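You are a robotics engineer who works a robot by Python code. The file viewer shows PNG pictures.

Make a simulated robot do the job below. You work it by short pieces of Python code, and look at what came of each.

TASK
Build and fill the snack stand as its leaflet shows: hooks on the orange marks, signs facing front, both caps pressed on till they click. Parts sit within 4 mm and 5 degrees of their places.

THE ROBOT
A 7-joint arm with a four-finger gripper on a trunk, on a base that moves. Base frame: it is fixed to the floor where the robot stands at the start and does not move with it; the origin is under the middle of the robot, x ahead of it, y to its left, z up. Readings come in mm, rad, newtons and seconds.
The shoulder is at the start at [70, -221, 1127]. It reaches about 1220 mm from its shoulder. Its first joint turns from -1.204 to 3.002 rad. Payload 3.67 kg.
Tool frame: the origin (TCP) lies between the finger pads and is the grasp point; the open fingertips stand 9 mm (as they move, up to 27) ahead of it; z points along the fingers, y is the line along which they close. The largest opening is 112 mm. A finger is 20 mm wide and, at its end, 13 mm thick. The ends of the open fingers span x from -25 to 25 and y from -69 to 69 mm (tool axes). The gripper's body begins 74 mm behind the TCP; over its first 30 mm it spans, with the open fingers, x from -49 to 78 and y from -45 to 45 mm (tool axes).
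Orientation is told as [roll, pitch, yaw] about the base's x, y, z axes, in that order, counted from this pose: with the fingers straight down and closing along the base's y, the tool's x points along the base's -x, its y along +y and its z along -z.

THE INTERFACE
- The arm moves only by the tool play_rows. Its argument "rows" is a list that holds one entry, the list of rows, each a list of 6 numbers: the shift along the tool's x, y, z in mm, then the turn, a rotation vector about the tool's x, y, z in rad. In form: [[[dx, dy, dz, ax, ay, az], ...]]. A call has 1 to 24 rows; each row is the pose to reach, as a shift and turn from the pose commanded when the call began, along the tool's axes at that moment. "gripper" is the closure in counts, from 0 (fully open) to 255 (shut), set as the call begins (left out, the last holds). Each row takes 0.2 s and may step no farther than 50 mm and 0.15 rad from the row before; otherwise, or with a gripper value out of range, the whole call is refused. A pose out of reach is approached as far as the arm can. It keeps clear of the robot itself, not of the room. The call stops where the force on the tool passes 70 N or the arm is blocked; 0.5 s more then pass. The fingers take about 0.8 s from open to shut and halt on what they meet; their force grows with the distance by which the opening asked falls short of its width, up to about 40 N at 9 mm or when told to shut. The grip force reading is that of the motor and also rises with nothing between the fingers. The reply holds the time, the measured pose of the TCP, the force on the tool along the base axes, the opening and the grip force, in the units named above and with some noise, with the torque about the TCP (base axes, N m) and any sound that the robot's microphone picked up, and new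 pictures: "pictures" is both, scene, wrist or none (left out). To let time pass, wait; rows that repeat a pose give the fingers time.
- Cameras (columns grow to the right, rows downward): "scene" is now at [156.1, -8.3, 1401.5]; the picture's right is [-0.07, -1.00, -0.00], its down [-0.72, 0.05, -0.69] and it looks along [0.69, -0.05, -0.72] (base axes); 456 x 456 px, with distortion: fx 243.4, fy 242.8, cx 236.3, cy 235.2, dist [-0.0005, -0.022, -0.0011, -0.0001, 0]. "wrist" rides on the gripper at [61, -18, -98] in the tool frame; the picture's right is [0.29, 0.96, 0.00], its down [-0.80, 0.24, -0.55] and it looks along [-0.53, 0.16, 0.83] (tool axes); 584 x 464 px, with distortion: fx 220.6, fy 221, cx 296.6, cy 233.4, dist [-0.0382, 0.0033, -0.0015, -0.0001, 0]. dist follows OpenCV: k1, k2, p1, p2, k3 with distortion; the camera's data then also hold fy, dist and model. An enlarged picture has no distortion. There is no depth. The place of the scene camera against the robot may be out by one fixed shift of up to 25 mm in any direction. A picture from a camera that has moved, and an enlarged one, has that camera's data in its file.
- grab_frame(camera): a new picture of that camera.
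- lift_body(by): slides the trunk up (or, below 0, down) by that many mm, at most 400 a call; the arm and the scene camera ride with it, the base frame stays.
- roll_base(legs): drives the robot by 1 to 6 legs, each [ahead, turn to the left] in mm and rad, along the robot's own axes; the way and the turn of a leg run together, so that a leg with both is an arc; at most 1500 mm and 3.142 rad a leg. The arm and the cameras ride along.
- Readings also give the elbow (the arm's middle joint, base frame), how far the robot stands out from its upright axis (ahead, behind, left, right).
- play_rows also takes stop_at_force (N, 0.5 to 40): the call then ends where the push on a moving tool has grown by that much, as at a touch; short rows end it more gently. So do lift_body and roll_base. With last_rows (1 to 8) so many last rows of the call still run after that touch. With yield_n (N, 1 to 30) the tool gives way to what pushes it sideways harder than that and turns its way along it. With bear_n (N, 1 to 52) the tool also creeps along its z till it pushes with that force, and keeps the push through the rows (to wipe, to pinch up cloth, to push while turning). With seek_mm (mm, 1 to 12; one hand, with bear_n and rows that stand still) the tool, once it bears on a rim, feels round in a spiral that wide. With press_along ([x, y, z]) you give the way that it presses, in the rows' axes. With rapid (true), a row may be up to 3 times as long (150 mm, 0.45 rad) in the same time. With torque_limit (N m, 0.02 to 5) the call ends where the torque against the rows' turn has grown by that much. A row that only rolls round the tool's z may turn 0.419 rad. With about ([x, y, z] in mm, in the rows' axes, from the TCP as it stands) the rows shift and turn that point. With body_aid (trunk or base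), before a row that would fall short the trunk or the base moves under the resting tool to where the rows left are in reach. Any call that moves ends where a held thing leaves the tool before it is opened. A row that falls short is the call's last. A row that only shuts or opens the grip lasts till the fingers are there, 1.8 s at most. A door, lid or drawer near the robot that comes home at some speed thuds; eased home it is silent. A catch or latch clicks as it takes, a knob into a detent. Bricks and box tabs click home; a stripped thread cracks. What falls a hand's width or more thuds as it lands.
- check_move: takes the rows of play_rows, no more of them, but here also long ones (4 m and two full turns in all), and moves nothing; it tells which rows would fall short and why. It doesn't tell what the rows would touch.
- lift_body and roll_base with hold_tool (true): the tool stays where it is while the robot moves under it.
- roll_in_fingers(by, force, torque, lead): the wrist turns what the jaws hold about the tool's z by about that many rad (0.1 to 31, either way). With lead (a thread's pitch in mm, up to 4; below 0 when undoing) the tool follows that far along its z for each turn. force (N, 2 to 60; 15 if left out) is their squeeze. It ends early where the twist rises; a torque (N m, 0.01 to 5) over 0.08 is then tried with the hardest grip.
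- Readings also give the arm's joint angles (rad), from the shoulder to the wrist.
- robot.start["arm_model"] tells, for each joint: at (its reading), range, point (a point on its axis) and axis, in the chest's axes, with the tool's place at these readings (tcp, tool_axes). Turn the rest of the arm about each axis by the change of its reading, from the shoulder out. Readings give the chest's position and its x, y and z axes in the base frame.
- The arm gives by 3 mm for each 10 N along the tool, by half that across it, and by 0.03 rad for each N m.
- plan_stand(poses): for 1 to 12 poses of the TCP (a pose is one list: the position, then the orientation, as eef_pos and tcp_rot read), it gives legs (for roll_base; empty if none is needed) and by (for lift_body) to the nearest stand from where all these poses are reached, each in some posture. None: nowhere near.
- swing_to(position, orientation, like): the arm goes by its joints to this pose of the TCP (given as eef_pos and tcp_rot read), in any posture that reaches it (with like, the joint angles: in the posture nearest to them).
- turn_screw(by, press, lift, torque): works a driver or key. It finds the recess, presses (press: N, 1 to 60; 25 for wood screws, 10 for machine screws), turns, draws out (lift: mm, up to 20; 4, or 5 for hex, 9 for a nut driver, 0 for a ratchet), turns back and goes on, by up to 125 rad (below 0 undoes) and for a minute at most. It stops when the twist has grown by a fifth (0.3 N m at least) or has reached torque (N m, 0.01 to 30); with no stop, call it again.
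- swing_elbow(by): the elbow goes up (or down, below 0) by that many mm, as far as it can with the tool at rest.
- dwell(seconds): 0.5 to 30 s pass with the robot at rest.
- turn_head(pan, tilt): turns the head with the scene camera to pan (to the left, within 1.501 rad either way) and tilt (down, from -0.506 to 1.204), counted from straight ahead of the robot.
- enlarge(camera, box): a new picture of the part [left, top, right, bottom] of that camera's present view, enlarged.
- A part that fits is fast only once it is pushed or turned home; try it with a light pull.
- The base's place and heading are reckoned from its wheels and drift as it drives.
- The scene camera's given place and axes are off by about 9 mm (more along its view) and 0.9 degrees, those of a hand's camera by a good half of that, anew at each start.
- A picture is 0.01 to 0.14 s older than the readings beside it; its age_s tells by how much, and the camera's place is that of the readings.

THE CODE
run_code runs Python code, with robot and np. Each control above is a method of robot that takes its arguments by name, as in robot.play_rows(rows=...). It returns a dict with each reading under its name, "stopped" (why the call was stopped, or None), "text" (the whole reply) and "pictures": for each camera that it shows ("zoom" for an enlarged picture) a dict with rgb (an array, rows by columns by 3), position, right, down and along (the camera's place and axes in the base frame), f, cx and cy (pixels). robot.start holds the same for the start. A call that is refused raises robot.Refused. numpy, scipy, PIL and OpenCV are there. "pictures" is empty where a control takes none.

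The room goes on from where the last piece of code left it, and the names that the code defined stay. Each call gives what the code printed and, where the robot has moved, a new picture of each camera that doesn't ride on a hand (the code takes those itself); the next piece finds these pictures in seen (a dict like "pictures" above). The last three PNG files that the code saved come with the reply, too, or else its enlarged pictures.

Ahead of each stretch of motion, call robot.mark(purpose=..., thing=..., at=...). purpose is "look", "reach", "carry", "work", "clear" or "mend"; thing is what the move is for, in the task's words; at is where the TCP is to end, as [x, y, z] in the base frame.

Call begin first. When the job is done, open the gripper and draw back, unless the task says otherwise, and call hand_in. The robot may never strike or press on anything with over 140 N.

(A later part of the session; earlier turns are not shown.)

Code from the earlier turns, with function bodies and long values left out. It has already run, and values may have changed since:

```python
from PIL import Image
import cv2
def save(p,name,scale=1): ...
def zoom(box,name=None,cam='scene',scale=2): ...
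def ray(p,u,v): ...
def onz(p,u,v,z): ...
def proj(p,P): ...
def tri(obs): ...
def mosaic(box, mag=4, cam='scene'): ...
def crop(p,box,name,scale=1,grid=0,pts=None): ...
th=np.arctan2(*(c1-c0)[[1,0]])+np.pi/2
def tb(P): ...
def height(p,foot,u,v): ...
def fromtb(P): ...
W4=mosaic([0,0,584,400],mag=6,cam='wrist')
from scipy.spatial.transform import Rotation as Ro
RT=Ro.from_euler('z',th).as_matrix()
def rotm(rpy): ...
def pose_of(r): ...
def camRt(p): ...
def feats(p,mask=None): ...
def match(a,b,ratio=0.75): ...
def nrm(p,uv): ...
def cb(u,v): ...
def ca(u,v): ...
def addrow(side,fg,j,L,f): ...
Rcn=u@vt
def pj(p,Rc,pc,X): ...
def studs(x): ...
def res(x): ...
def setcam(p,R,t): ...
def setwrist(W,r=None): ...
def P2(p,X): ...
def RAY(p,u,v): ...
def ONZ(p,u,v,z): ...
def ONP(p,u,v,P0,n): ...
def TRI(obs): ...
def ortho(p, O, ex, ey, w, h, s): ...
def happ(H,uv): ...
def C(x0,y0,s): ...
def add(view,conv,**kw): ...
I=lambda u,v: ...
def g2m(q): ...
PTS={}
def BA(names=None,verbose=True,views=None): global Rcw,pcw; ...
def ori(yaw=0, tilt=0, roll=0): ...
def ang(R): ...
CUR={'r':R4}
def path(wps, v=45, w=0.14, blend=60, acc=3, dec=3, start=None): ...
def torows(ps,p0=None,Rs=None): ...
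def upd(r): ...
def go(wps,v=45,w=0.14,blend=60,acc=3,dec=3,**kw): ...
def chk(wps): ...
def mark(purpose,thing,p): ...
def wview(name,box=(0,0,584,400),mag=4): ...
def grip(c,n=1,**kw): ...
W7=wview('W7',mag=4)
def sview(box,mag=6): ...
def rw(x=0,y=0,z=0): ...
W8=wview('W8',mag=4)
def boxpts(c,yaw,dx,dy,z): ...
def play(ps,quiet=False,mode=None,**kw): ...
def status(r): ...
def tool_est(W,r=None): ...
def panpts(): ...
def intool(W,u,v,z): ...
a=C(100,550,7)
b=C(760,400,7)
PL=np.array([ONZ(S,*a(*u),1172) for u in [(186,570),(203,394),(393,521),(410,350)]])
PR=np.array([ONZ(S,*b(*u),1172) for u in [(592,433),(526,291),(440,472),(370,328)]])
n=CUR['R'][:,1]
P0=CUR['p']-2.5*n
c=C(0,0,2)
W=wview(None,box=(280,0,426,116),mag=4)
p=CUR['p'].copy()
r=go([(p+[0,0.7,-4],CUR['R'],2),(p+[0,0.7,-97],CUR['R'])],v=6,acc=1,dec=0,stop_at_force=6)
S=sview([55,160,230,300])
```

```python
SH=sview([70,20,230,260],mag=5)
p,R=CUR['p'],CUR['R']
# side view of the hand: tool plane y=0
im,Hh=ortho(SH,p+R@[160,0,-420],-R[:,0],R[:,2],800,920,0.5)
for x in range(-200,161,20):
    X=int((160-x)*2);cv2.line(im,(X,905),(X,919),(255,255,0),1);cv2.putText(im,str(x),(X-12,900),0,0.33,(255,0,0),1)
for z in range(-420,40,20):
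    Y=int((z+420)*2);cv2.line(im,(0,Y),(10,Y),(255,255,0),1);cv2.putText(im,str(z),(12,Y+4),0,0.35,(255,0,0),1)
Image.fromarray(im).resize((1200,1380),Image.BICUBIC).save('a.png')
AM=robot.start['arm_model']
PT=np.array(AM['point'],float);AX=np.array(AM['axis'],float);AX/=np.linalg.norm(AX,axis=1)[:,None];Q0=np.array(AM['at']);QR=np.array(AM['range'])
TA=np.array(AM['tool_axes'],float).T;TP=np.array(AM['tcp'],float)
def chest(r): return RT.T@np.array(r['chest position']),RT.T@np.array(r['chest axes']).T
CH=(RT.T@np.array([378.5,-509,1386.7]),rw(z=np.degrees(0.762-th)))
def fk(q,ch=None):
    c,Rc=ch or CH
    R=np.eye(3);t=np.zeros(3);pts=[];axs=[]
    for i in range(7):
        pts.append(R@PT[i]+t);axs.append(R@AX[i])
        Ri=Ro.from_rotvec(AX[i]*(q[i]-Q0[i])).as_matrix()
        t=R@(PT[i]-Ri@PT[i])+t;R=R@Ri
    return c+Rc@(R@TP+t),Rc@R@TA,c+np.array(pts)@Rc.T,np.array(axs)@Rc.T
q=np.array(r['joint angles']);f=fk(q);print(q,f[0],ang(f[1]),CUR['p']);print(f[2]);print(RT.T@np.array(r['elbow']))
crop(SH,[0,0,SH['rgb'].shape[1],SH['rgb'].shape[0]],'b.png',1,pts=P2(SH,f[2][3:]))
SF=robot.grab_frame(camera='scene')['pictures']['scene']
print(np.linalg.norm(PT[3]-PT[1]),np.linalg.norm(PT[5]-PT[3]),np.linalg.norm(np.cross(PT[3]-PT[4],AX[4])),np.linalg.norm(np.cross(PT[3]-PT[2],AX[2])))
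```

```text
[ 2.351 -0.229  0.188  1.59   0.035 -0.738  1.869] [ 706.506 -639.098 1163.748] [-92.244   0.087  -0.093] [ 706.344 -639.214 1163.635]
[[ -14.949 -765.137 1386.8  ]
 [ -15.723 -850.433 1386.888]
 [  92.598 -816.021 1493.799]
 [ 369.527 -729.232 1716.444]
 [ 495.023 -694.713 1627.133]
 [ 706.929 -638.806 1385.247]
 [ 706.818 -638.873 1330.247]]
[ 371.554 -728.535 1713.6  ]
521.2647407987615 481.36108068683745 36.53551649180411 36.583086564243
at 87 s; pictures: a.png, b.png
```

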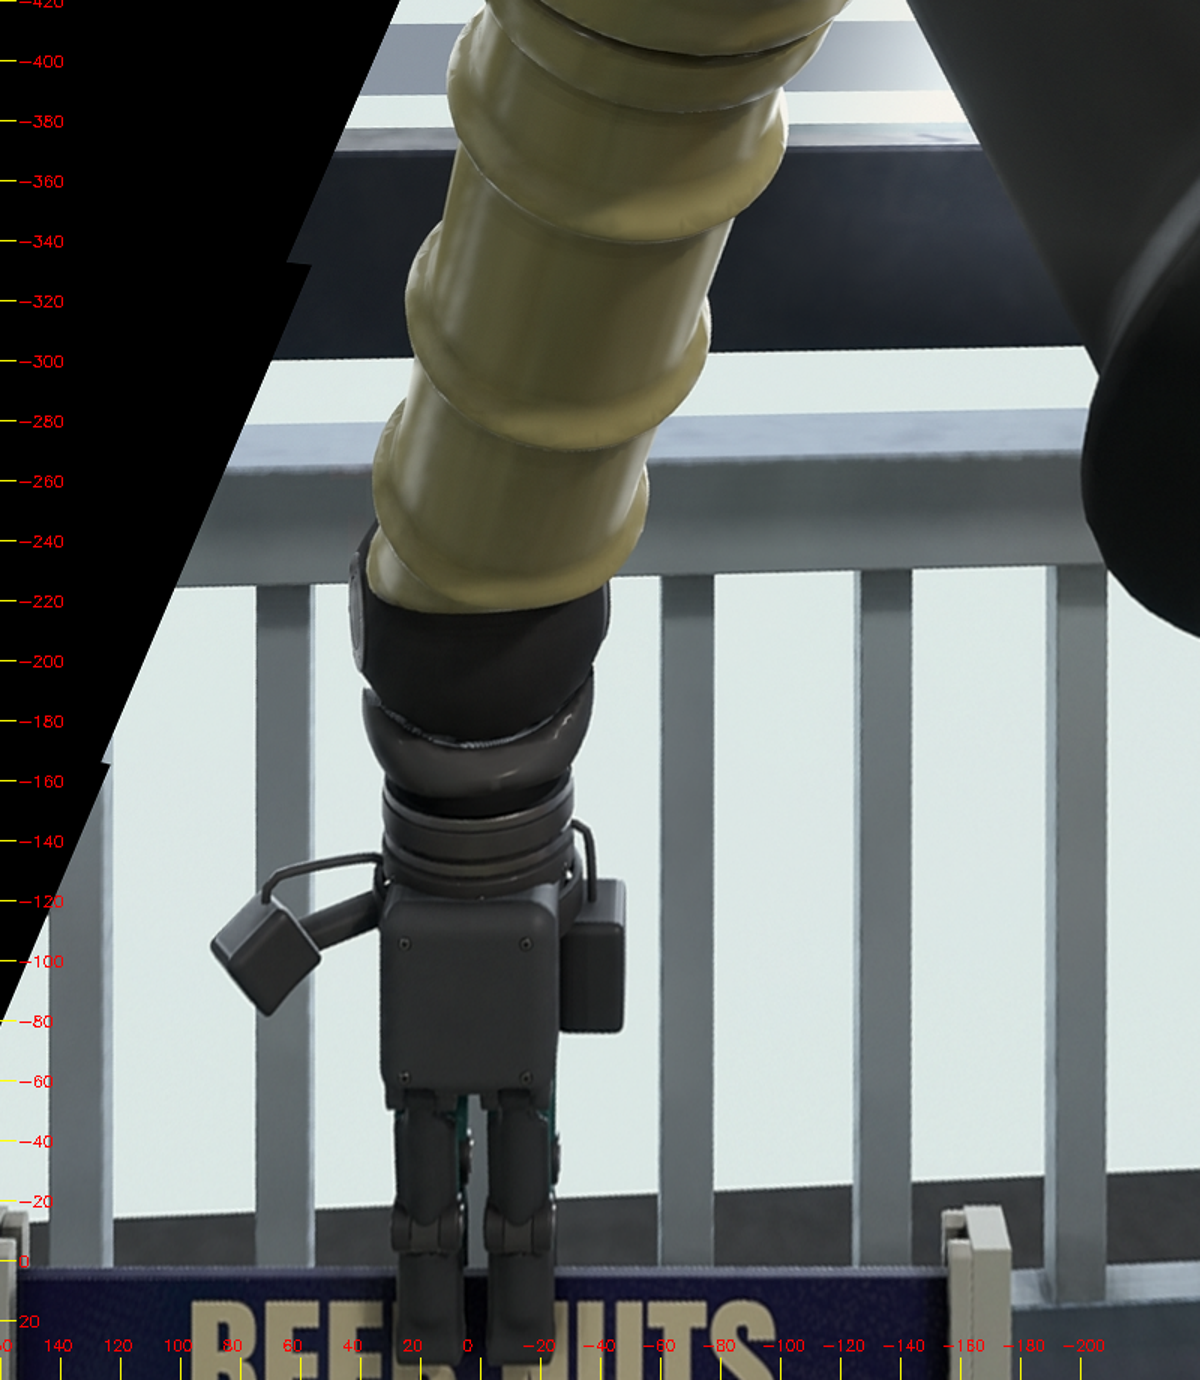

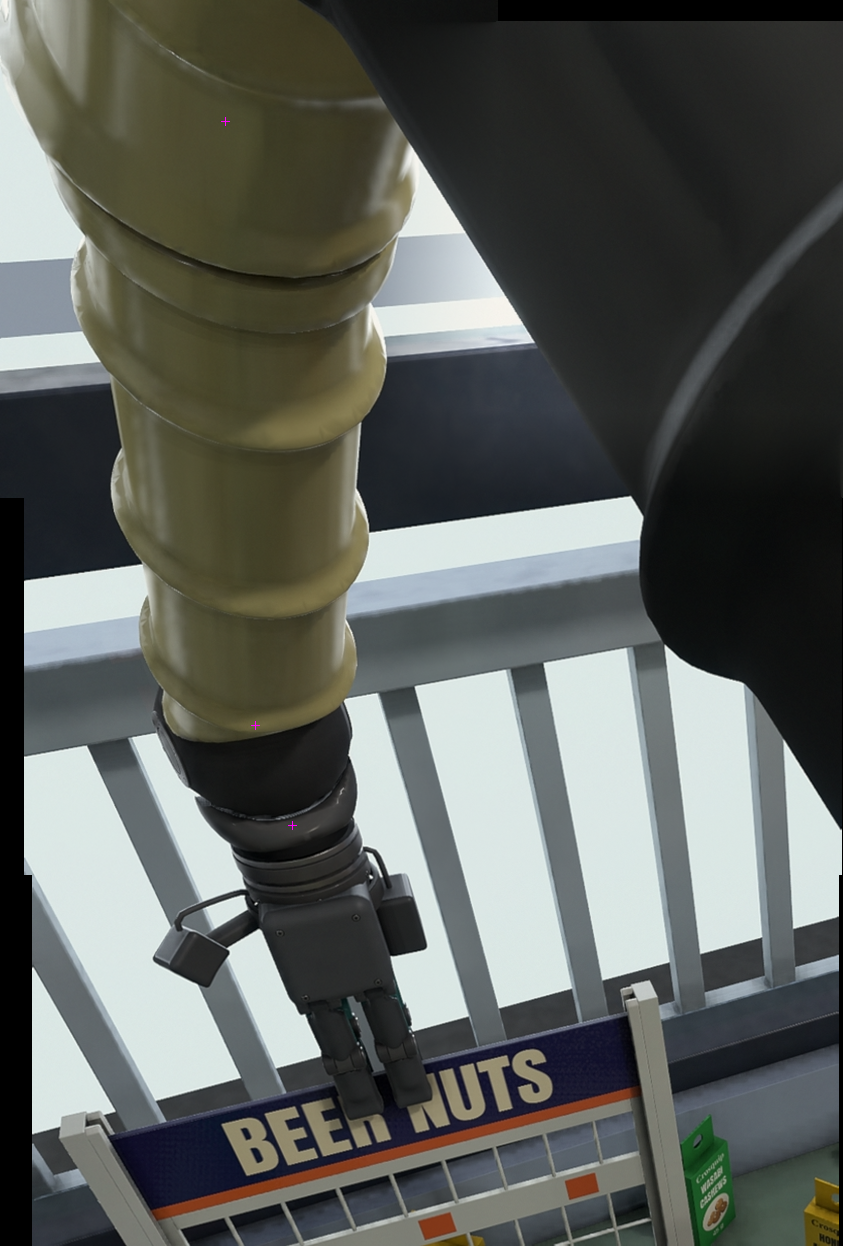

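```python
def enh(p,box,name,s,g=0.55):
    crop(p,box,name,s);a=np.array(Image.open(name)).astype(float)/255;Image.fromarray((np.clip(a*2.2,0,1)**g*255).astype(np.uint8)).save(name)
enh(W7,[1440,610,1790,840],'a.png',5)
SC=sview([80,325,156,401]);enh(SC,[50,70,380,320],'b.png',5)
enh(W4,[3060,1390,3200,1520],'c.png',6)
```

```text
at 87 s; pictures: a.png, b.png, c.png
```

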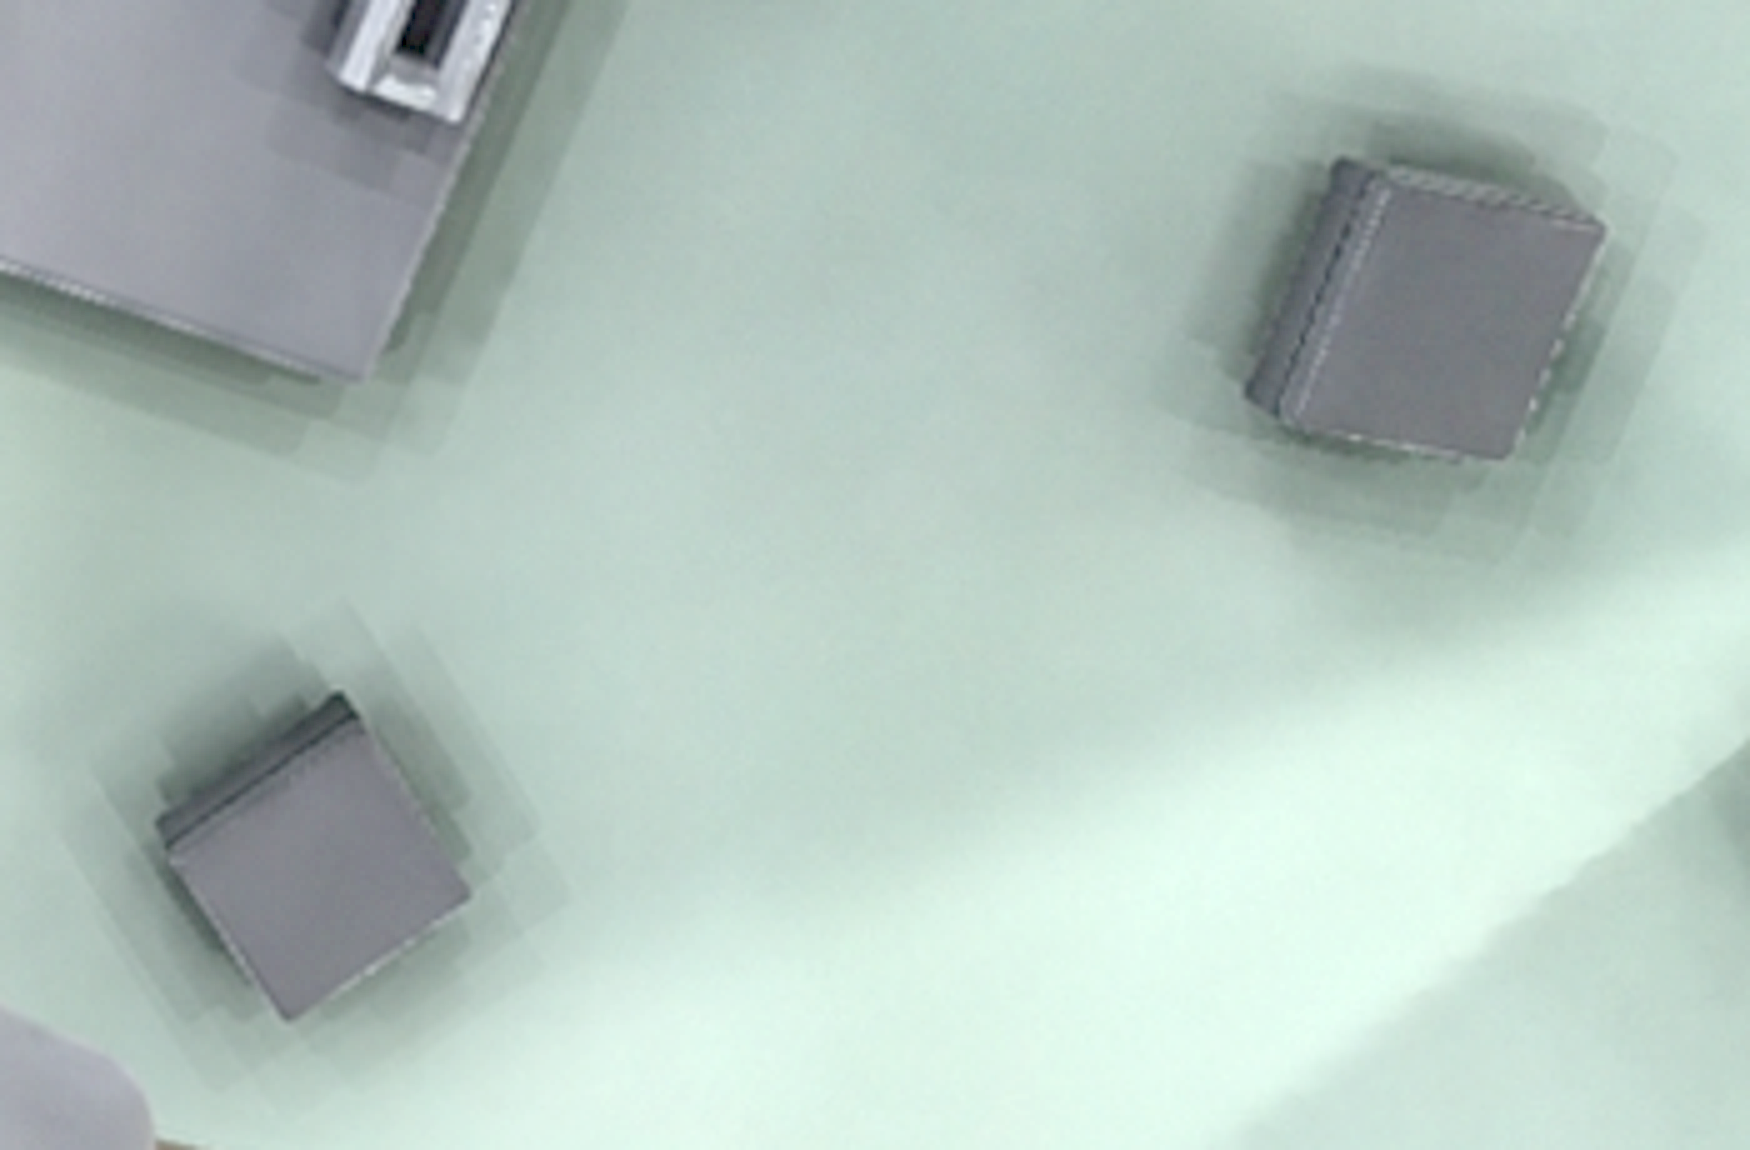

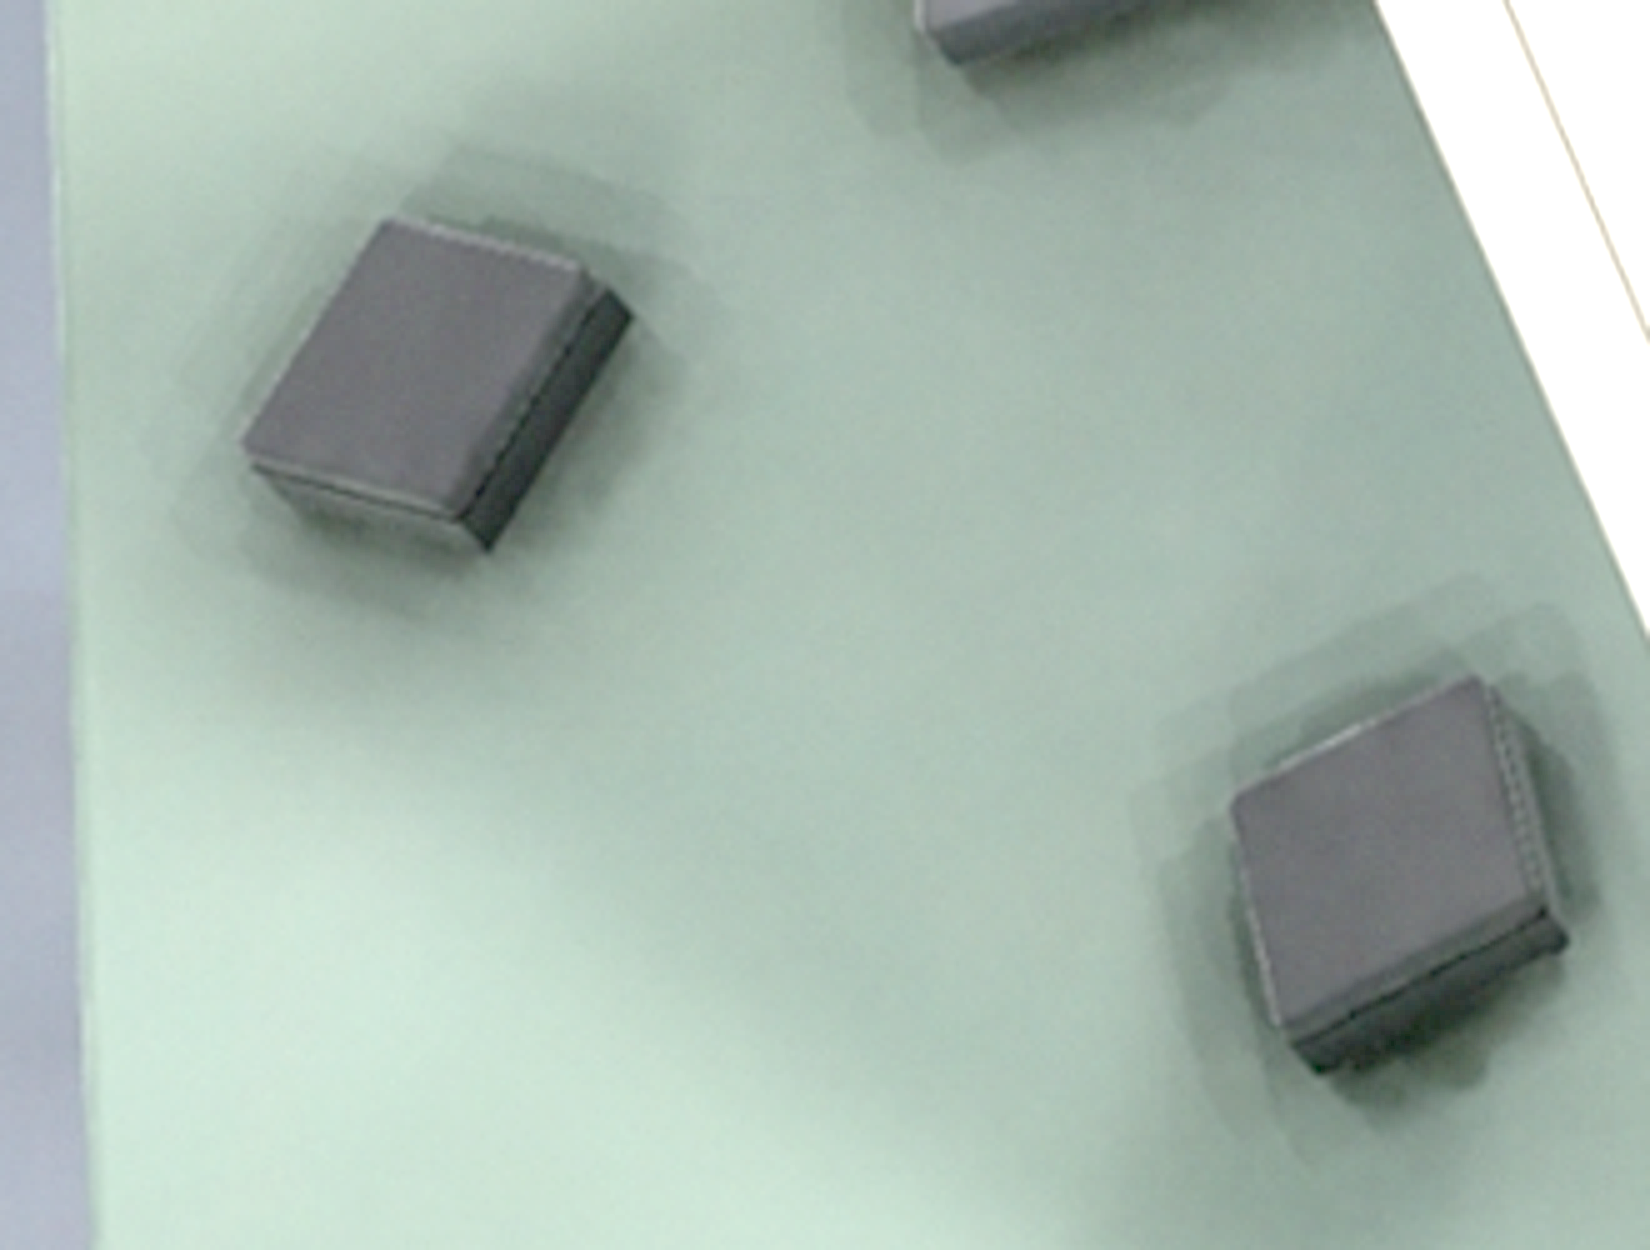

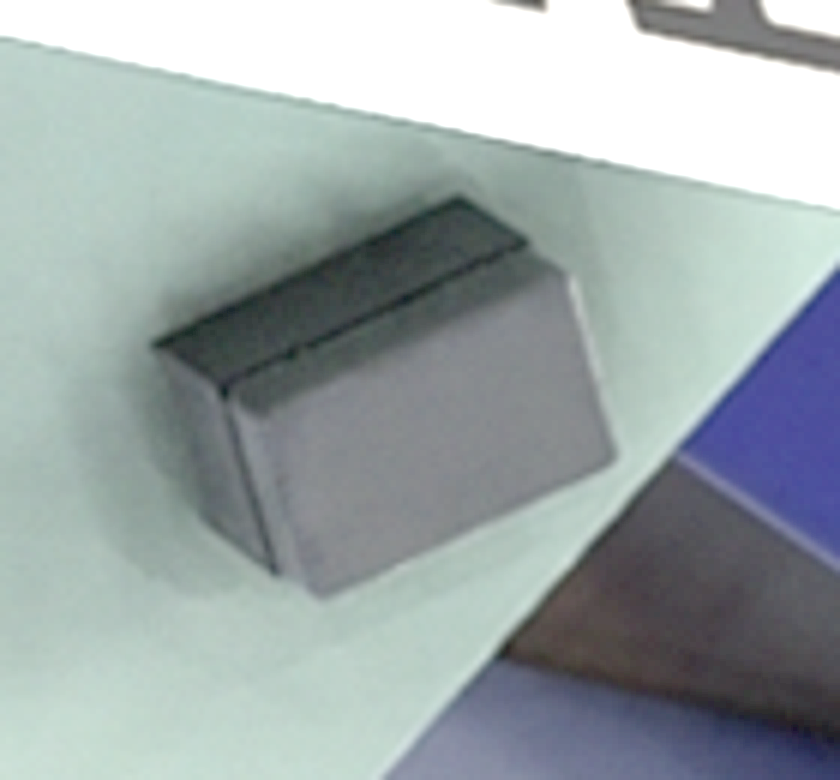

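```python
a=C(1440,610,5);b=C(50,70,5);c=C(3060,1390,6)
def sq(P):
    P=np.array(P);c=P.mean(0);d=P[:,:2]-c[:2];an=np.angle(np.mean(np.exp(4j*np.arctan2(d[:,1],d[:,0]))))/4+np.pi/4
    return c.round(1),round((np.degrees(an)+45)%90-45,1),round(np.linalg.norm(d,axis=1).mean()*2**.5,1)
print(TRI([(W7,*a(289,1023)),(SC,*b(386,217)),(W4,*c(619,461))]),TRI([(W7,*a(472,894)),(SC,*b(240,442)),(W4,*c(570,273))]))
for z in (816,818):
  print(sq([ONZ(W7,*a(*u),z) for u in ((172,860),(363,724),(472,894),(289,1023))]),sq([ONZ(W7,*a(*u),z) for u in ((1395,180),(1607,229),(1508,460),(1300,428))]))
  print(sq([ONZ(SC,*b(*u),z) for u in ((386,217),(584,267),(446,497),(240,442))]),sq([ONZ(SC,*b(*u),z) for u in ((1231,798),(1479,673),(1528,888),(1279,1020))]))
# ---------- clearance model
def tipz(w): return np.interp(w,[0,20,40,60,80,100,112],[26,27,26.5,24.5,20.5,14,9])
def gridbox(lo,hi,s=7):
    ax=[np.linspace(l,h,max(2,int(np.ceil((h-l)/s))+1)) for l,h in zip(lo,hi)];G=np.stack(np.meshgrid(*ax,indexing='ij'),-1).reshape(-1,3)
    return G[((G==np.array(lo))|(G==np.array(hi))).any(1)]
_hc={}
def hand(w):
    k=round(w)
    if k in _hc: return _hc[k]
    t=tipz(w);F=[];K=[]
    for s in(1,-1):
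        for x0,x1 in((5,25),(-25,-5)):
            F.append(gridbox([x0,w/2,t-44],[x1,w/2+13,t],5)*[1,s,1])
            kn=np.array([w/2+11,t-47]);pv=np.array([33,-71.])
            for f in np.linspace(0,1,8):
                cy,cz=kn+(pv-kn)*f
                K.append(np.array([[x,s*(cy+10.5*np.cos(u)),cz+10.5*np.sin(u)] for x in(x0-1.5,(x0+x1)/2,x1+1.5) for u in np.linspace(0,2*np.pi,9)[:-1]]))
    cam=gridbox([-15,-15,-15],[15,15,15],7)@Rcn.T+np.array([61,-18,-98])-Rcn[:,2]*13
    ad=np.array([[r*np.cos(u),r*np.sin(u),z] for r,z in((32,-135),(32,-150),(36,-165),(40,-180),(43,-200),(45,-222)) for u in np.linspace(0,2*np.pi,25)[:-1]])
    _hc[k]=dict(finger=np.vstack(F),knuckle=np.vstack(K),body=np.vstack([gridbox([-30,-45,-130],[30,45,-72]),gridbox([-49,-22,-130],[-30,22,-84]),ad]),cam=np.vstack([cam,gridbox([30,-25,-135],[70,-5,-112])]))
    return _hc[k]
WORLD={}
def wbox(n,c,size,yaw=0,R=None): WORLD[n]=(np.array(c,float),np.array(size,float)/2,rw(z=yaw) if R is None else R)
def sd(P,b):
    q=np.abs((P-b[0])@b[2])-b[1];return np.linalg.norm(np.maximum(q,0),axis=1)+np.minimum(q.max(1),0)
SC0=np.array([708.2,-640.3,0]);SYAW=-2.1;RS=rw(z=SYAW)
def st(x,y,z): return SC0+RS@[x,y,z]
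wbox('table',[560,-885,786],[620,1045,30],1.4)
wbox('base',st(-50,0,806),[180,378,11],SYAW)
wbox('postL',st(0,165,992),[22,22,362],SYAW);wbox('postR',st(0,-165,992),[22,22,362],SYAW)
wbox('capL',st(0,165,1169),[28,28,17],SYAW);wbox('capR',st(0,-165,1169),[28,28,17],SYAW)
wbox('sockL',st(0,165,835),[31,31,47],SYAW);wbox('sockR',st(0,-165,835),[31,31,47],SYAW)
wbox('grid',st(0,0,1012),[6,322,291],SYAW)
wbox('wall',[867+100,-640,455+5],[200,3000,920],1.45);wbox('sill',[898+100,-640,470],[200,3000,942],1.45);wbox('glass',[925+100,-640,1000],[200,3000,2000],1.45)
wbox('beam',[898+100,-640,1500],[200,3000,250],1.45)
wbox('wallR',[880+100,-1815,1000],[200,1000,2000],1.45)
LT=[PTS[n] for n in('leafTL','leafTR','leafBR','leafBL')];ey=LT[0]-LT[1];ez=LT[0]-LT[3];wL=np.linalg.norm(ey);hL=np.linalg.norm(ez);ey/=wL;ez-=ey*(ez@ey);ez/=np.linalg.norm(ez);ex=np.cross(ey,ez)
wbox('leaflet',np.mean(LT,0)+ex*2.5,[5,wL,hL],R=np.stack([ex,ey,ez],1))
wbox('board',[630,-1220,802],[460,380,3],1.6);wbox('hookrail',[536.5,-1215,835],[8,230,66],1.6)
for n,c in (('hold1',(562,-1370)),('hold2',(451,-1373))): wbox(n,[*c,826],[32,32,48],1.6)
for n,c in (('ph1',(812,-1050)),('ph2',(820,-1355))): wbox(n,[*c,840],[22,34,76],1.6)
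wbox('crate',[640,-1570,950],[300,300,260],1.6)
PK={}
for n,(e1,e2) in dict(r1=('r1L','r1R'),r2=('r2L','r2R'),r3=('r3L','r3R'),y1=('y1L','y1R'),y2=('y2r','y2f'),y3=('y3r','y3f'),g1=('g1L','g1R'),g2=('g2f','g2r'),g3=('g3r','g3f')).items():
    d=PTS[e1]-PTS[e2];PK[n]=((PTS[e1]+PTS[e2])/2,np.degrees(np.arctan2(d[1],d[0]))-90);print(n,PK[n][0].round(1),round(PK[n][1],1),np.linalg.norm(d).round(1))
def packbox(n,c,yaw,ztop=931.5):
    wbox(n,[c[0],c[1],ztop-80],[21,55,100],yaw);wbox(n+'t',[c[0],c[1],ztop-15],[3,43,30],yaw)
for n,(c,y) in PK.items(): packbox(n,c,y)
def ik(p,R,q0,ch=None,it=60):
    q=np.array(q0,float)
    for k in range(it):
        fp,fR,P,A=fk(q,ch);e=np.r_[p-fp,300*Ro.from_matrix(R@fR.T).as_rotvec()]
        if np.linalg.norm(e)<0.2: break
        J=np.vstack([np.cross(A,fp-P).T,300*A.T]);e*=min(1,40/np.linalg.norm(e))
        q=np.clip(q+J.T@np.linalg.solve(J@J.T+25*np.eye(6),e),QR[:,0]+.01,QR[:,1]-.01)
    return q,np.linalg.norm(np.r_[p-fk(q,ch)[0],300*Ro.from_matrix(R@fk(q,ch)[1].T).as_rotvec()])
def clear(p,R,w,skip=(),q=None,held=None,n=4,ch=None):
    out=[];H=dict(hand(w))
    if held is not None: H['held']=held
    for part,G in H.items():
        P=p+G@R.T
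        for k,b in WORLD.items():
            if k in skip or (part+':'+k) in skip: continue
            out.append((round(float(sd(P,b).min()),1),part,k))
    if q is not None:
        f=fk(q,ch);P=np.linspace(f[2][5],f[2][5]-f[3][4]*450,60);rad=np.linspace(45,52,60)
        for k,b in WORLD.items():
            if k not in skip: out.append((round(float((sd(P,b)-rad).min()),1),'forearm',k))
    return sorted(out)[:n]
def sim(ps,w,skip=(),held=None,q0=None,n=5,ch=None):
    q=np.array(CUR['r']['joint angles']) if q0 is None else q0;best={};err=0
    L=[(CUR['p'],CUR['R'])]+list(ps) if q0 is None else list(ps)
    for i,(p,R) in enumerate(ps):
        q,e=ik(p,R,q,ch);err=max(err,e)
        for d,a,b in clear(p,R,w,skip,q,held,6,ch):
            if (a,b) not in best or d<best[(a,b)][0]: best[(a,b)]=(d,a,b,i)
    print(len(ps),'rows; ik err %.1f'%err,'q',q.round(2),sorted(best.values())[:n]);return q
```

```text
(array([ 560.5  , -391.991,  830.939]), [8.71, 9.57, 8.1]) (array([ 544.369, -393.568,  820.868]), [7.1, 13.84, 7.75])
(array([ 559.4, -396.7,  816. ]), np.float64(-36.5), np.float64(26.1)) (array([ 460.9, -488.6,  816. ]), np.float64(5.6), np.float64(25.6))
(array([ 558.5, -396.4,  816. ]), np.float64(-37.2), np.float64(25.6)) (array([ 460.6, -488.5,  816. ]), np.float64(5.0), np.float64(25.4))
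(array([ 560.1, -397.3,  818. ]), np.float64(-36.5), np.float64(26.0)) (array([ 461.9, -488.8,  818. ]), np.float64(5.6), np.float64(25.5))
(array([ 557.3, -397. ,  818. ]), np.float64(-37.2), np.float64(25.5)) (array([ 459.6, -489. ,  818. ]), np.float64(5.0), np.float64(25.3))
r1 [ 802.8 -439.7  930.7] 29.2 43.4
r2 [  492.3 -1041.5   931.3] 7.6 43.5
r3 [ 576.  -917.2  931.5] 12.2 43.4
y1 [ 807.3 -635.9  931.3] -37.0 44.0
y2 [ 701.9 -942.2  931.6] -51.9 43.2
y3 [  342.9 -1288.7   931.2] -83.3 43.1
g1 [ 817.1 -857.7  931.1] 34.9 43.2
g2 [ 363.5 -448.4  932.3] 56.0 43.1
g3 [  345.8 -1183.9   930.9] -95.5 43.2
at 87 s; pictures: none, as the robot has not moved
```

```python
NOCAP=('capL','capR')
p=CUR['p'].copy()
tg1=np.array([559,-396.6,815+27+35])
wp=[(p+[0,0,60],CUR['R'],25),(np.array([630,-560,1225]),ori(-80),70),(np.array([565,-405,1080]),ori(-45),120),(tg1,ori(-37))]
ps=path(wp,v=47);q1=sim(ps,48,NOCAP);chk(wp)
print(clear(np.array([559,-396.6,830]),ori(-37),48,NOCAP,ik(np.array([559,-396.6,830]),ori(-37),q1)[0]))
for Rg in (ori(5.3),ori(-84.7),ori(95.3),ori(-84.7,10),ori(95.3,-10)):
    qq,e=ik(np.array([460.7,-488.6,830]),Rg,q1);print(ang(Rg),qq.round(2),round(e,1),fk(qq)[2][3].round(0),clear(np.array([460.7,-488.6,830]),Rg,44,NOCAP+('table',),qq))
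```

```text
15 rows; ik err 0.4 q [ 1.88 -0.39  0.51  1.48 -0.8  -0.53  1.89] [(19.0, 'finger', 'grid', 0), (41.3, 'knuckle', 'grid', 0), (43.7, 'finger', 'base', 14), (50.3, 'finger', 'table', 14), (51.9, 'knuckle', 'postL', 6)]
every row is in reach
[(3.3, 'finger', 'table'), (17.9, 'finger', 'base'), (33.9, 'knuckle', 'base'), (39.8, 'knuckle', 'table')]
[ 5.3 -0.   0. ] [ 1.9  -0.39  0.42  1.78 -1.23 -0.29  1.61] 0.2 [ 447. -643. 1507.] [(2.5, 'forearm', 'leaflet'), (9.9, 'body', 'leaflet'), (11.5, 'cam', 'leaflet'), (34.7, 'cam', 'g2')]
[-84.7  -0.    0. ] [ 1.95 -0.39  0.32  1.79 -0.84 -0.17  2.89] 63.0 [ 442. -646. 1530.] [(-7.3, 'forearm', 'leaflet'), (9.9, 'body', 'leaflet'), (22.3, 'body', 'g2'), (25.3, 'knuckle', 'g2')]
[95.3 -0.   0. ] [ 1.8  -0.21  0.57  1.78 -1.5  -0.51  0.16] 0.1 [ 484. -726. 1470.] [(-3.8, 'forearm', 'leaflet'), (9.9, 'body', 'leaflet'), (22.3, 'body', 'g2'), (25.3, 'knuckle', 'g2')]
[-84.7  10.    0. ] [ 1.92 -0.39  0.39  1.73 -1.02 -0.42  2.99] 52.4 [ 445. -644. 1516.] [(13.6, 'forearm', 'leaflet'), (20.3, 'body', 'g2'), (21.7, 'knuckle', 'g2'), (30.5, 'body', 'g2t')]
[ 95.3 -10.    0. ] [ 1.77 -0.25  0.61  1.73 -1.42 -0.72  0.11] 0.1 [ 480. -705. 1456.] [(20.3, 'body', 'g2'), (21.7, 'knuckle', 'g2'), (25.0, 'forearm', 'leaflet'), (30.5, 'body', 'g2t')]
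at 87 s; pictures: scene
```

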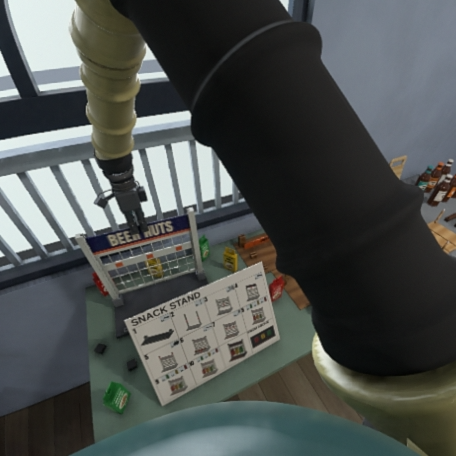

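```python
rc=RT.T@np.array([378.2,-506.8,0]);print(rc)
def ring(z,r): return [[rc[0]+r*np.cos(u),rc[1]+r*np.sin(u),z] for u in np.radians(np.arange(-100,101,5))]
def overlay(W,box,name,s,rings):
    crop(W,box,name,s);a=np.array(Image.open(name))
    for (z,rr),col in zip(rings,[(255,0,0),(0,255,0),(0,128,255),(255,0,255)]):
        X=np.array(ring(z,rr));ok=((X-W['t'])@W['R'][:,2])>50
        for q in P2(W,X[ok]): cv2.circle(a,(int((q[0]-box[0])*s),int((q[1]-box[1])*s)),3,col,-1)
    Image.fromarray(a).save(name)
rings=[(800,300),(800,200),(300,300),(50,300)]
overlay(W4,[2200,0,3846,900],'a.png',1,rings)
overlay(W7,[1800,0,2564,1200],'b.png',1.2,rings)
overlay(W8,[1500,0,2564,600],'c.png',1.4,rings)
```

```text
[ -82.236 -626.992    0.   ]
at 87 s; pictures: a.png, b.png, c.png
```

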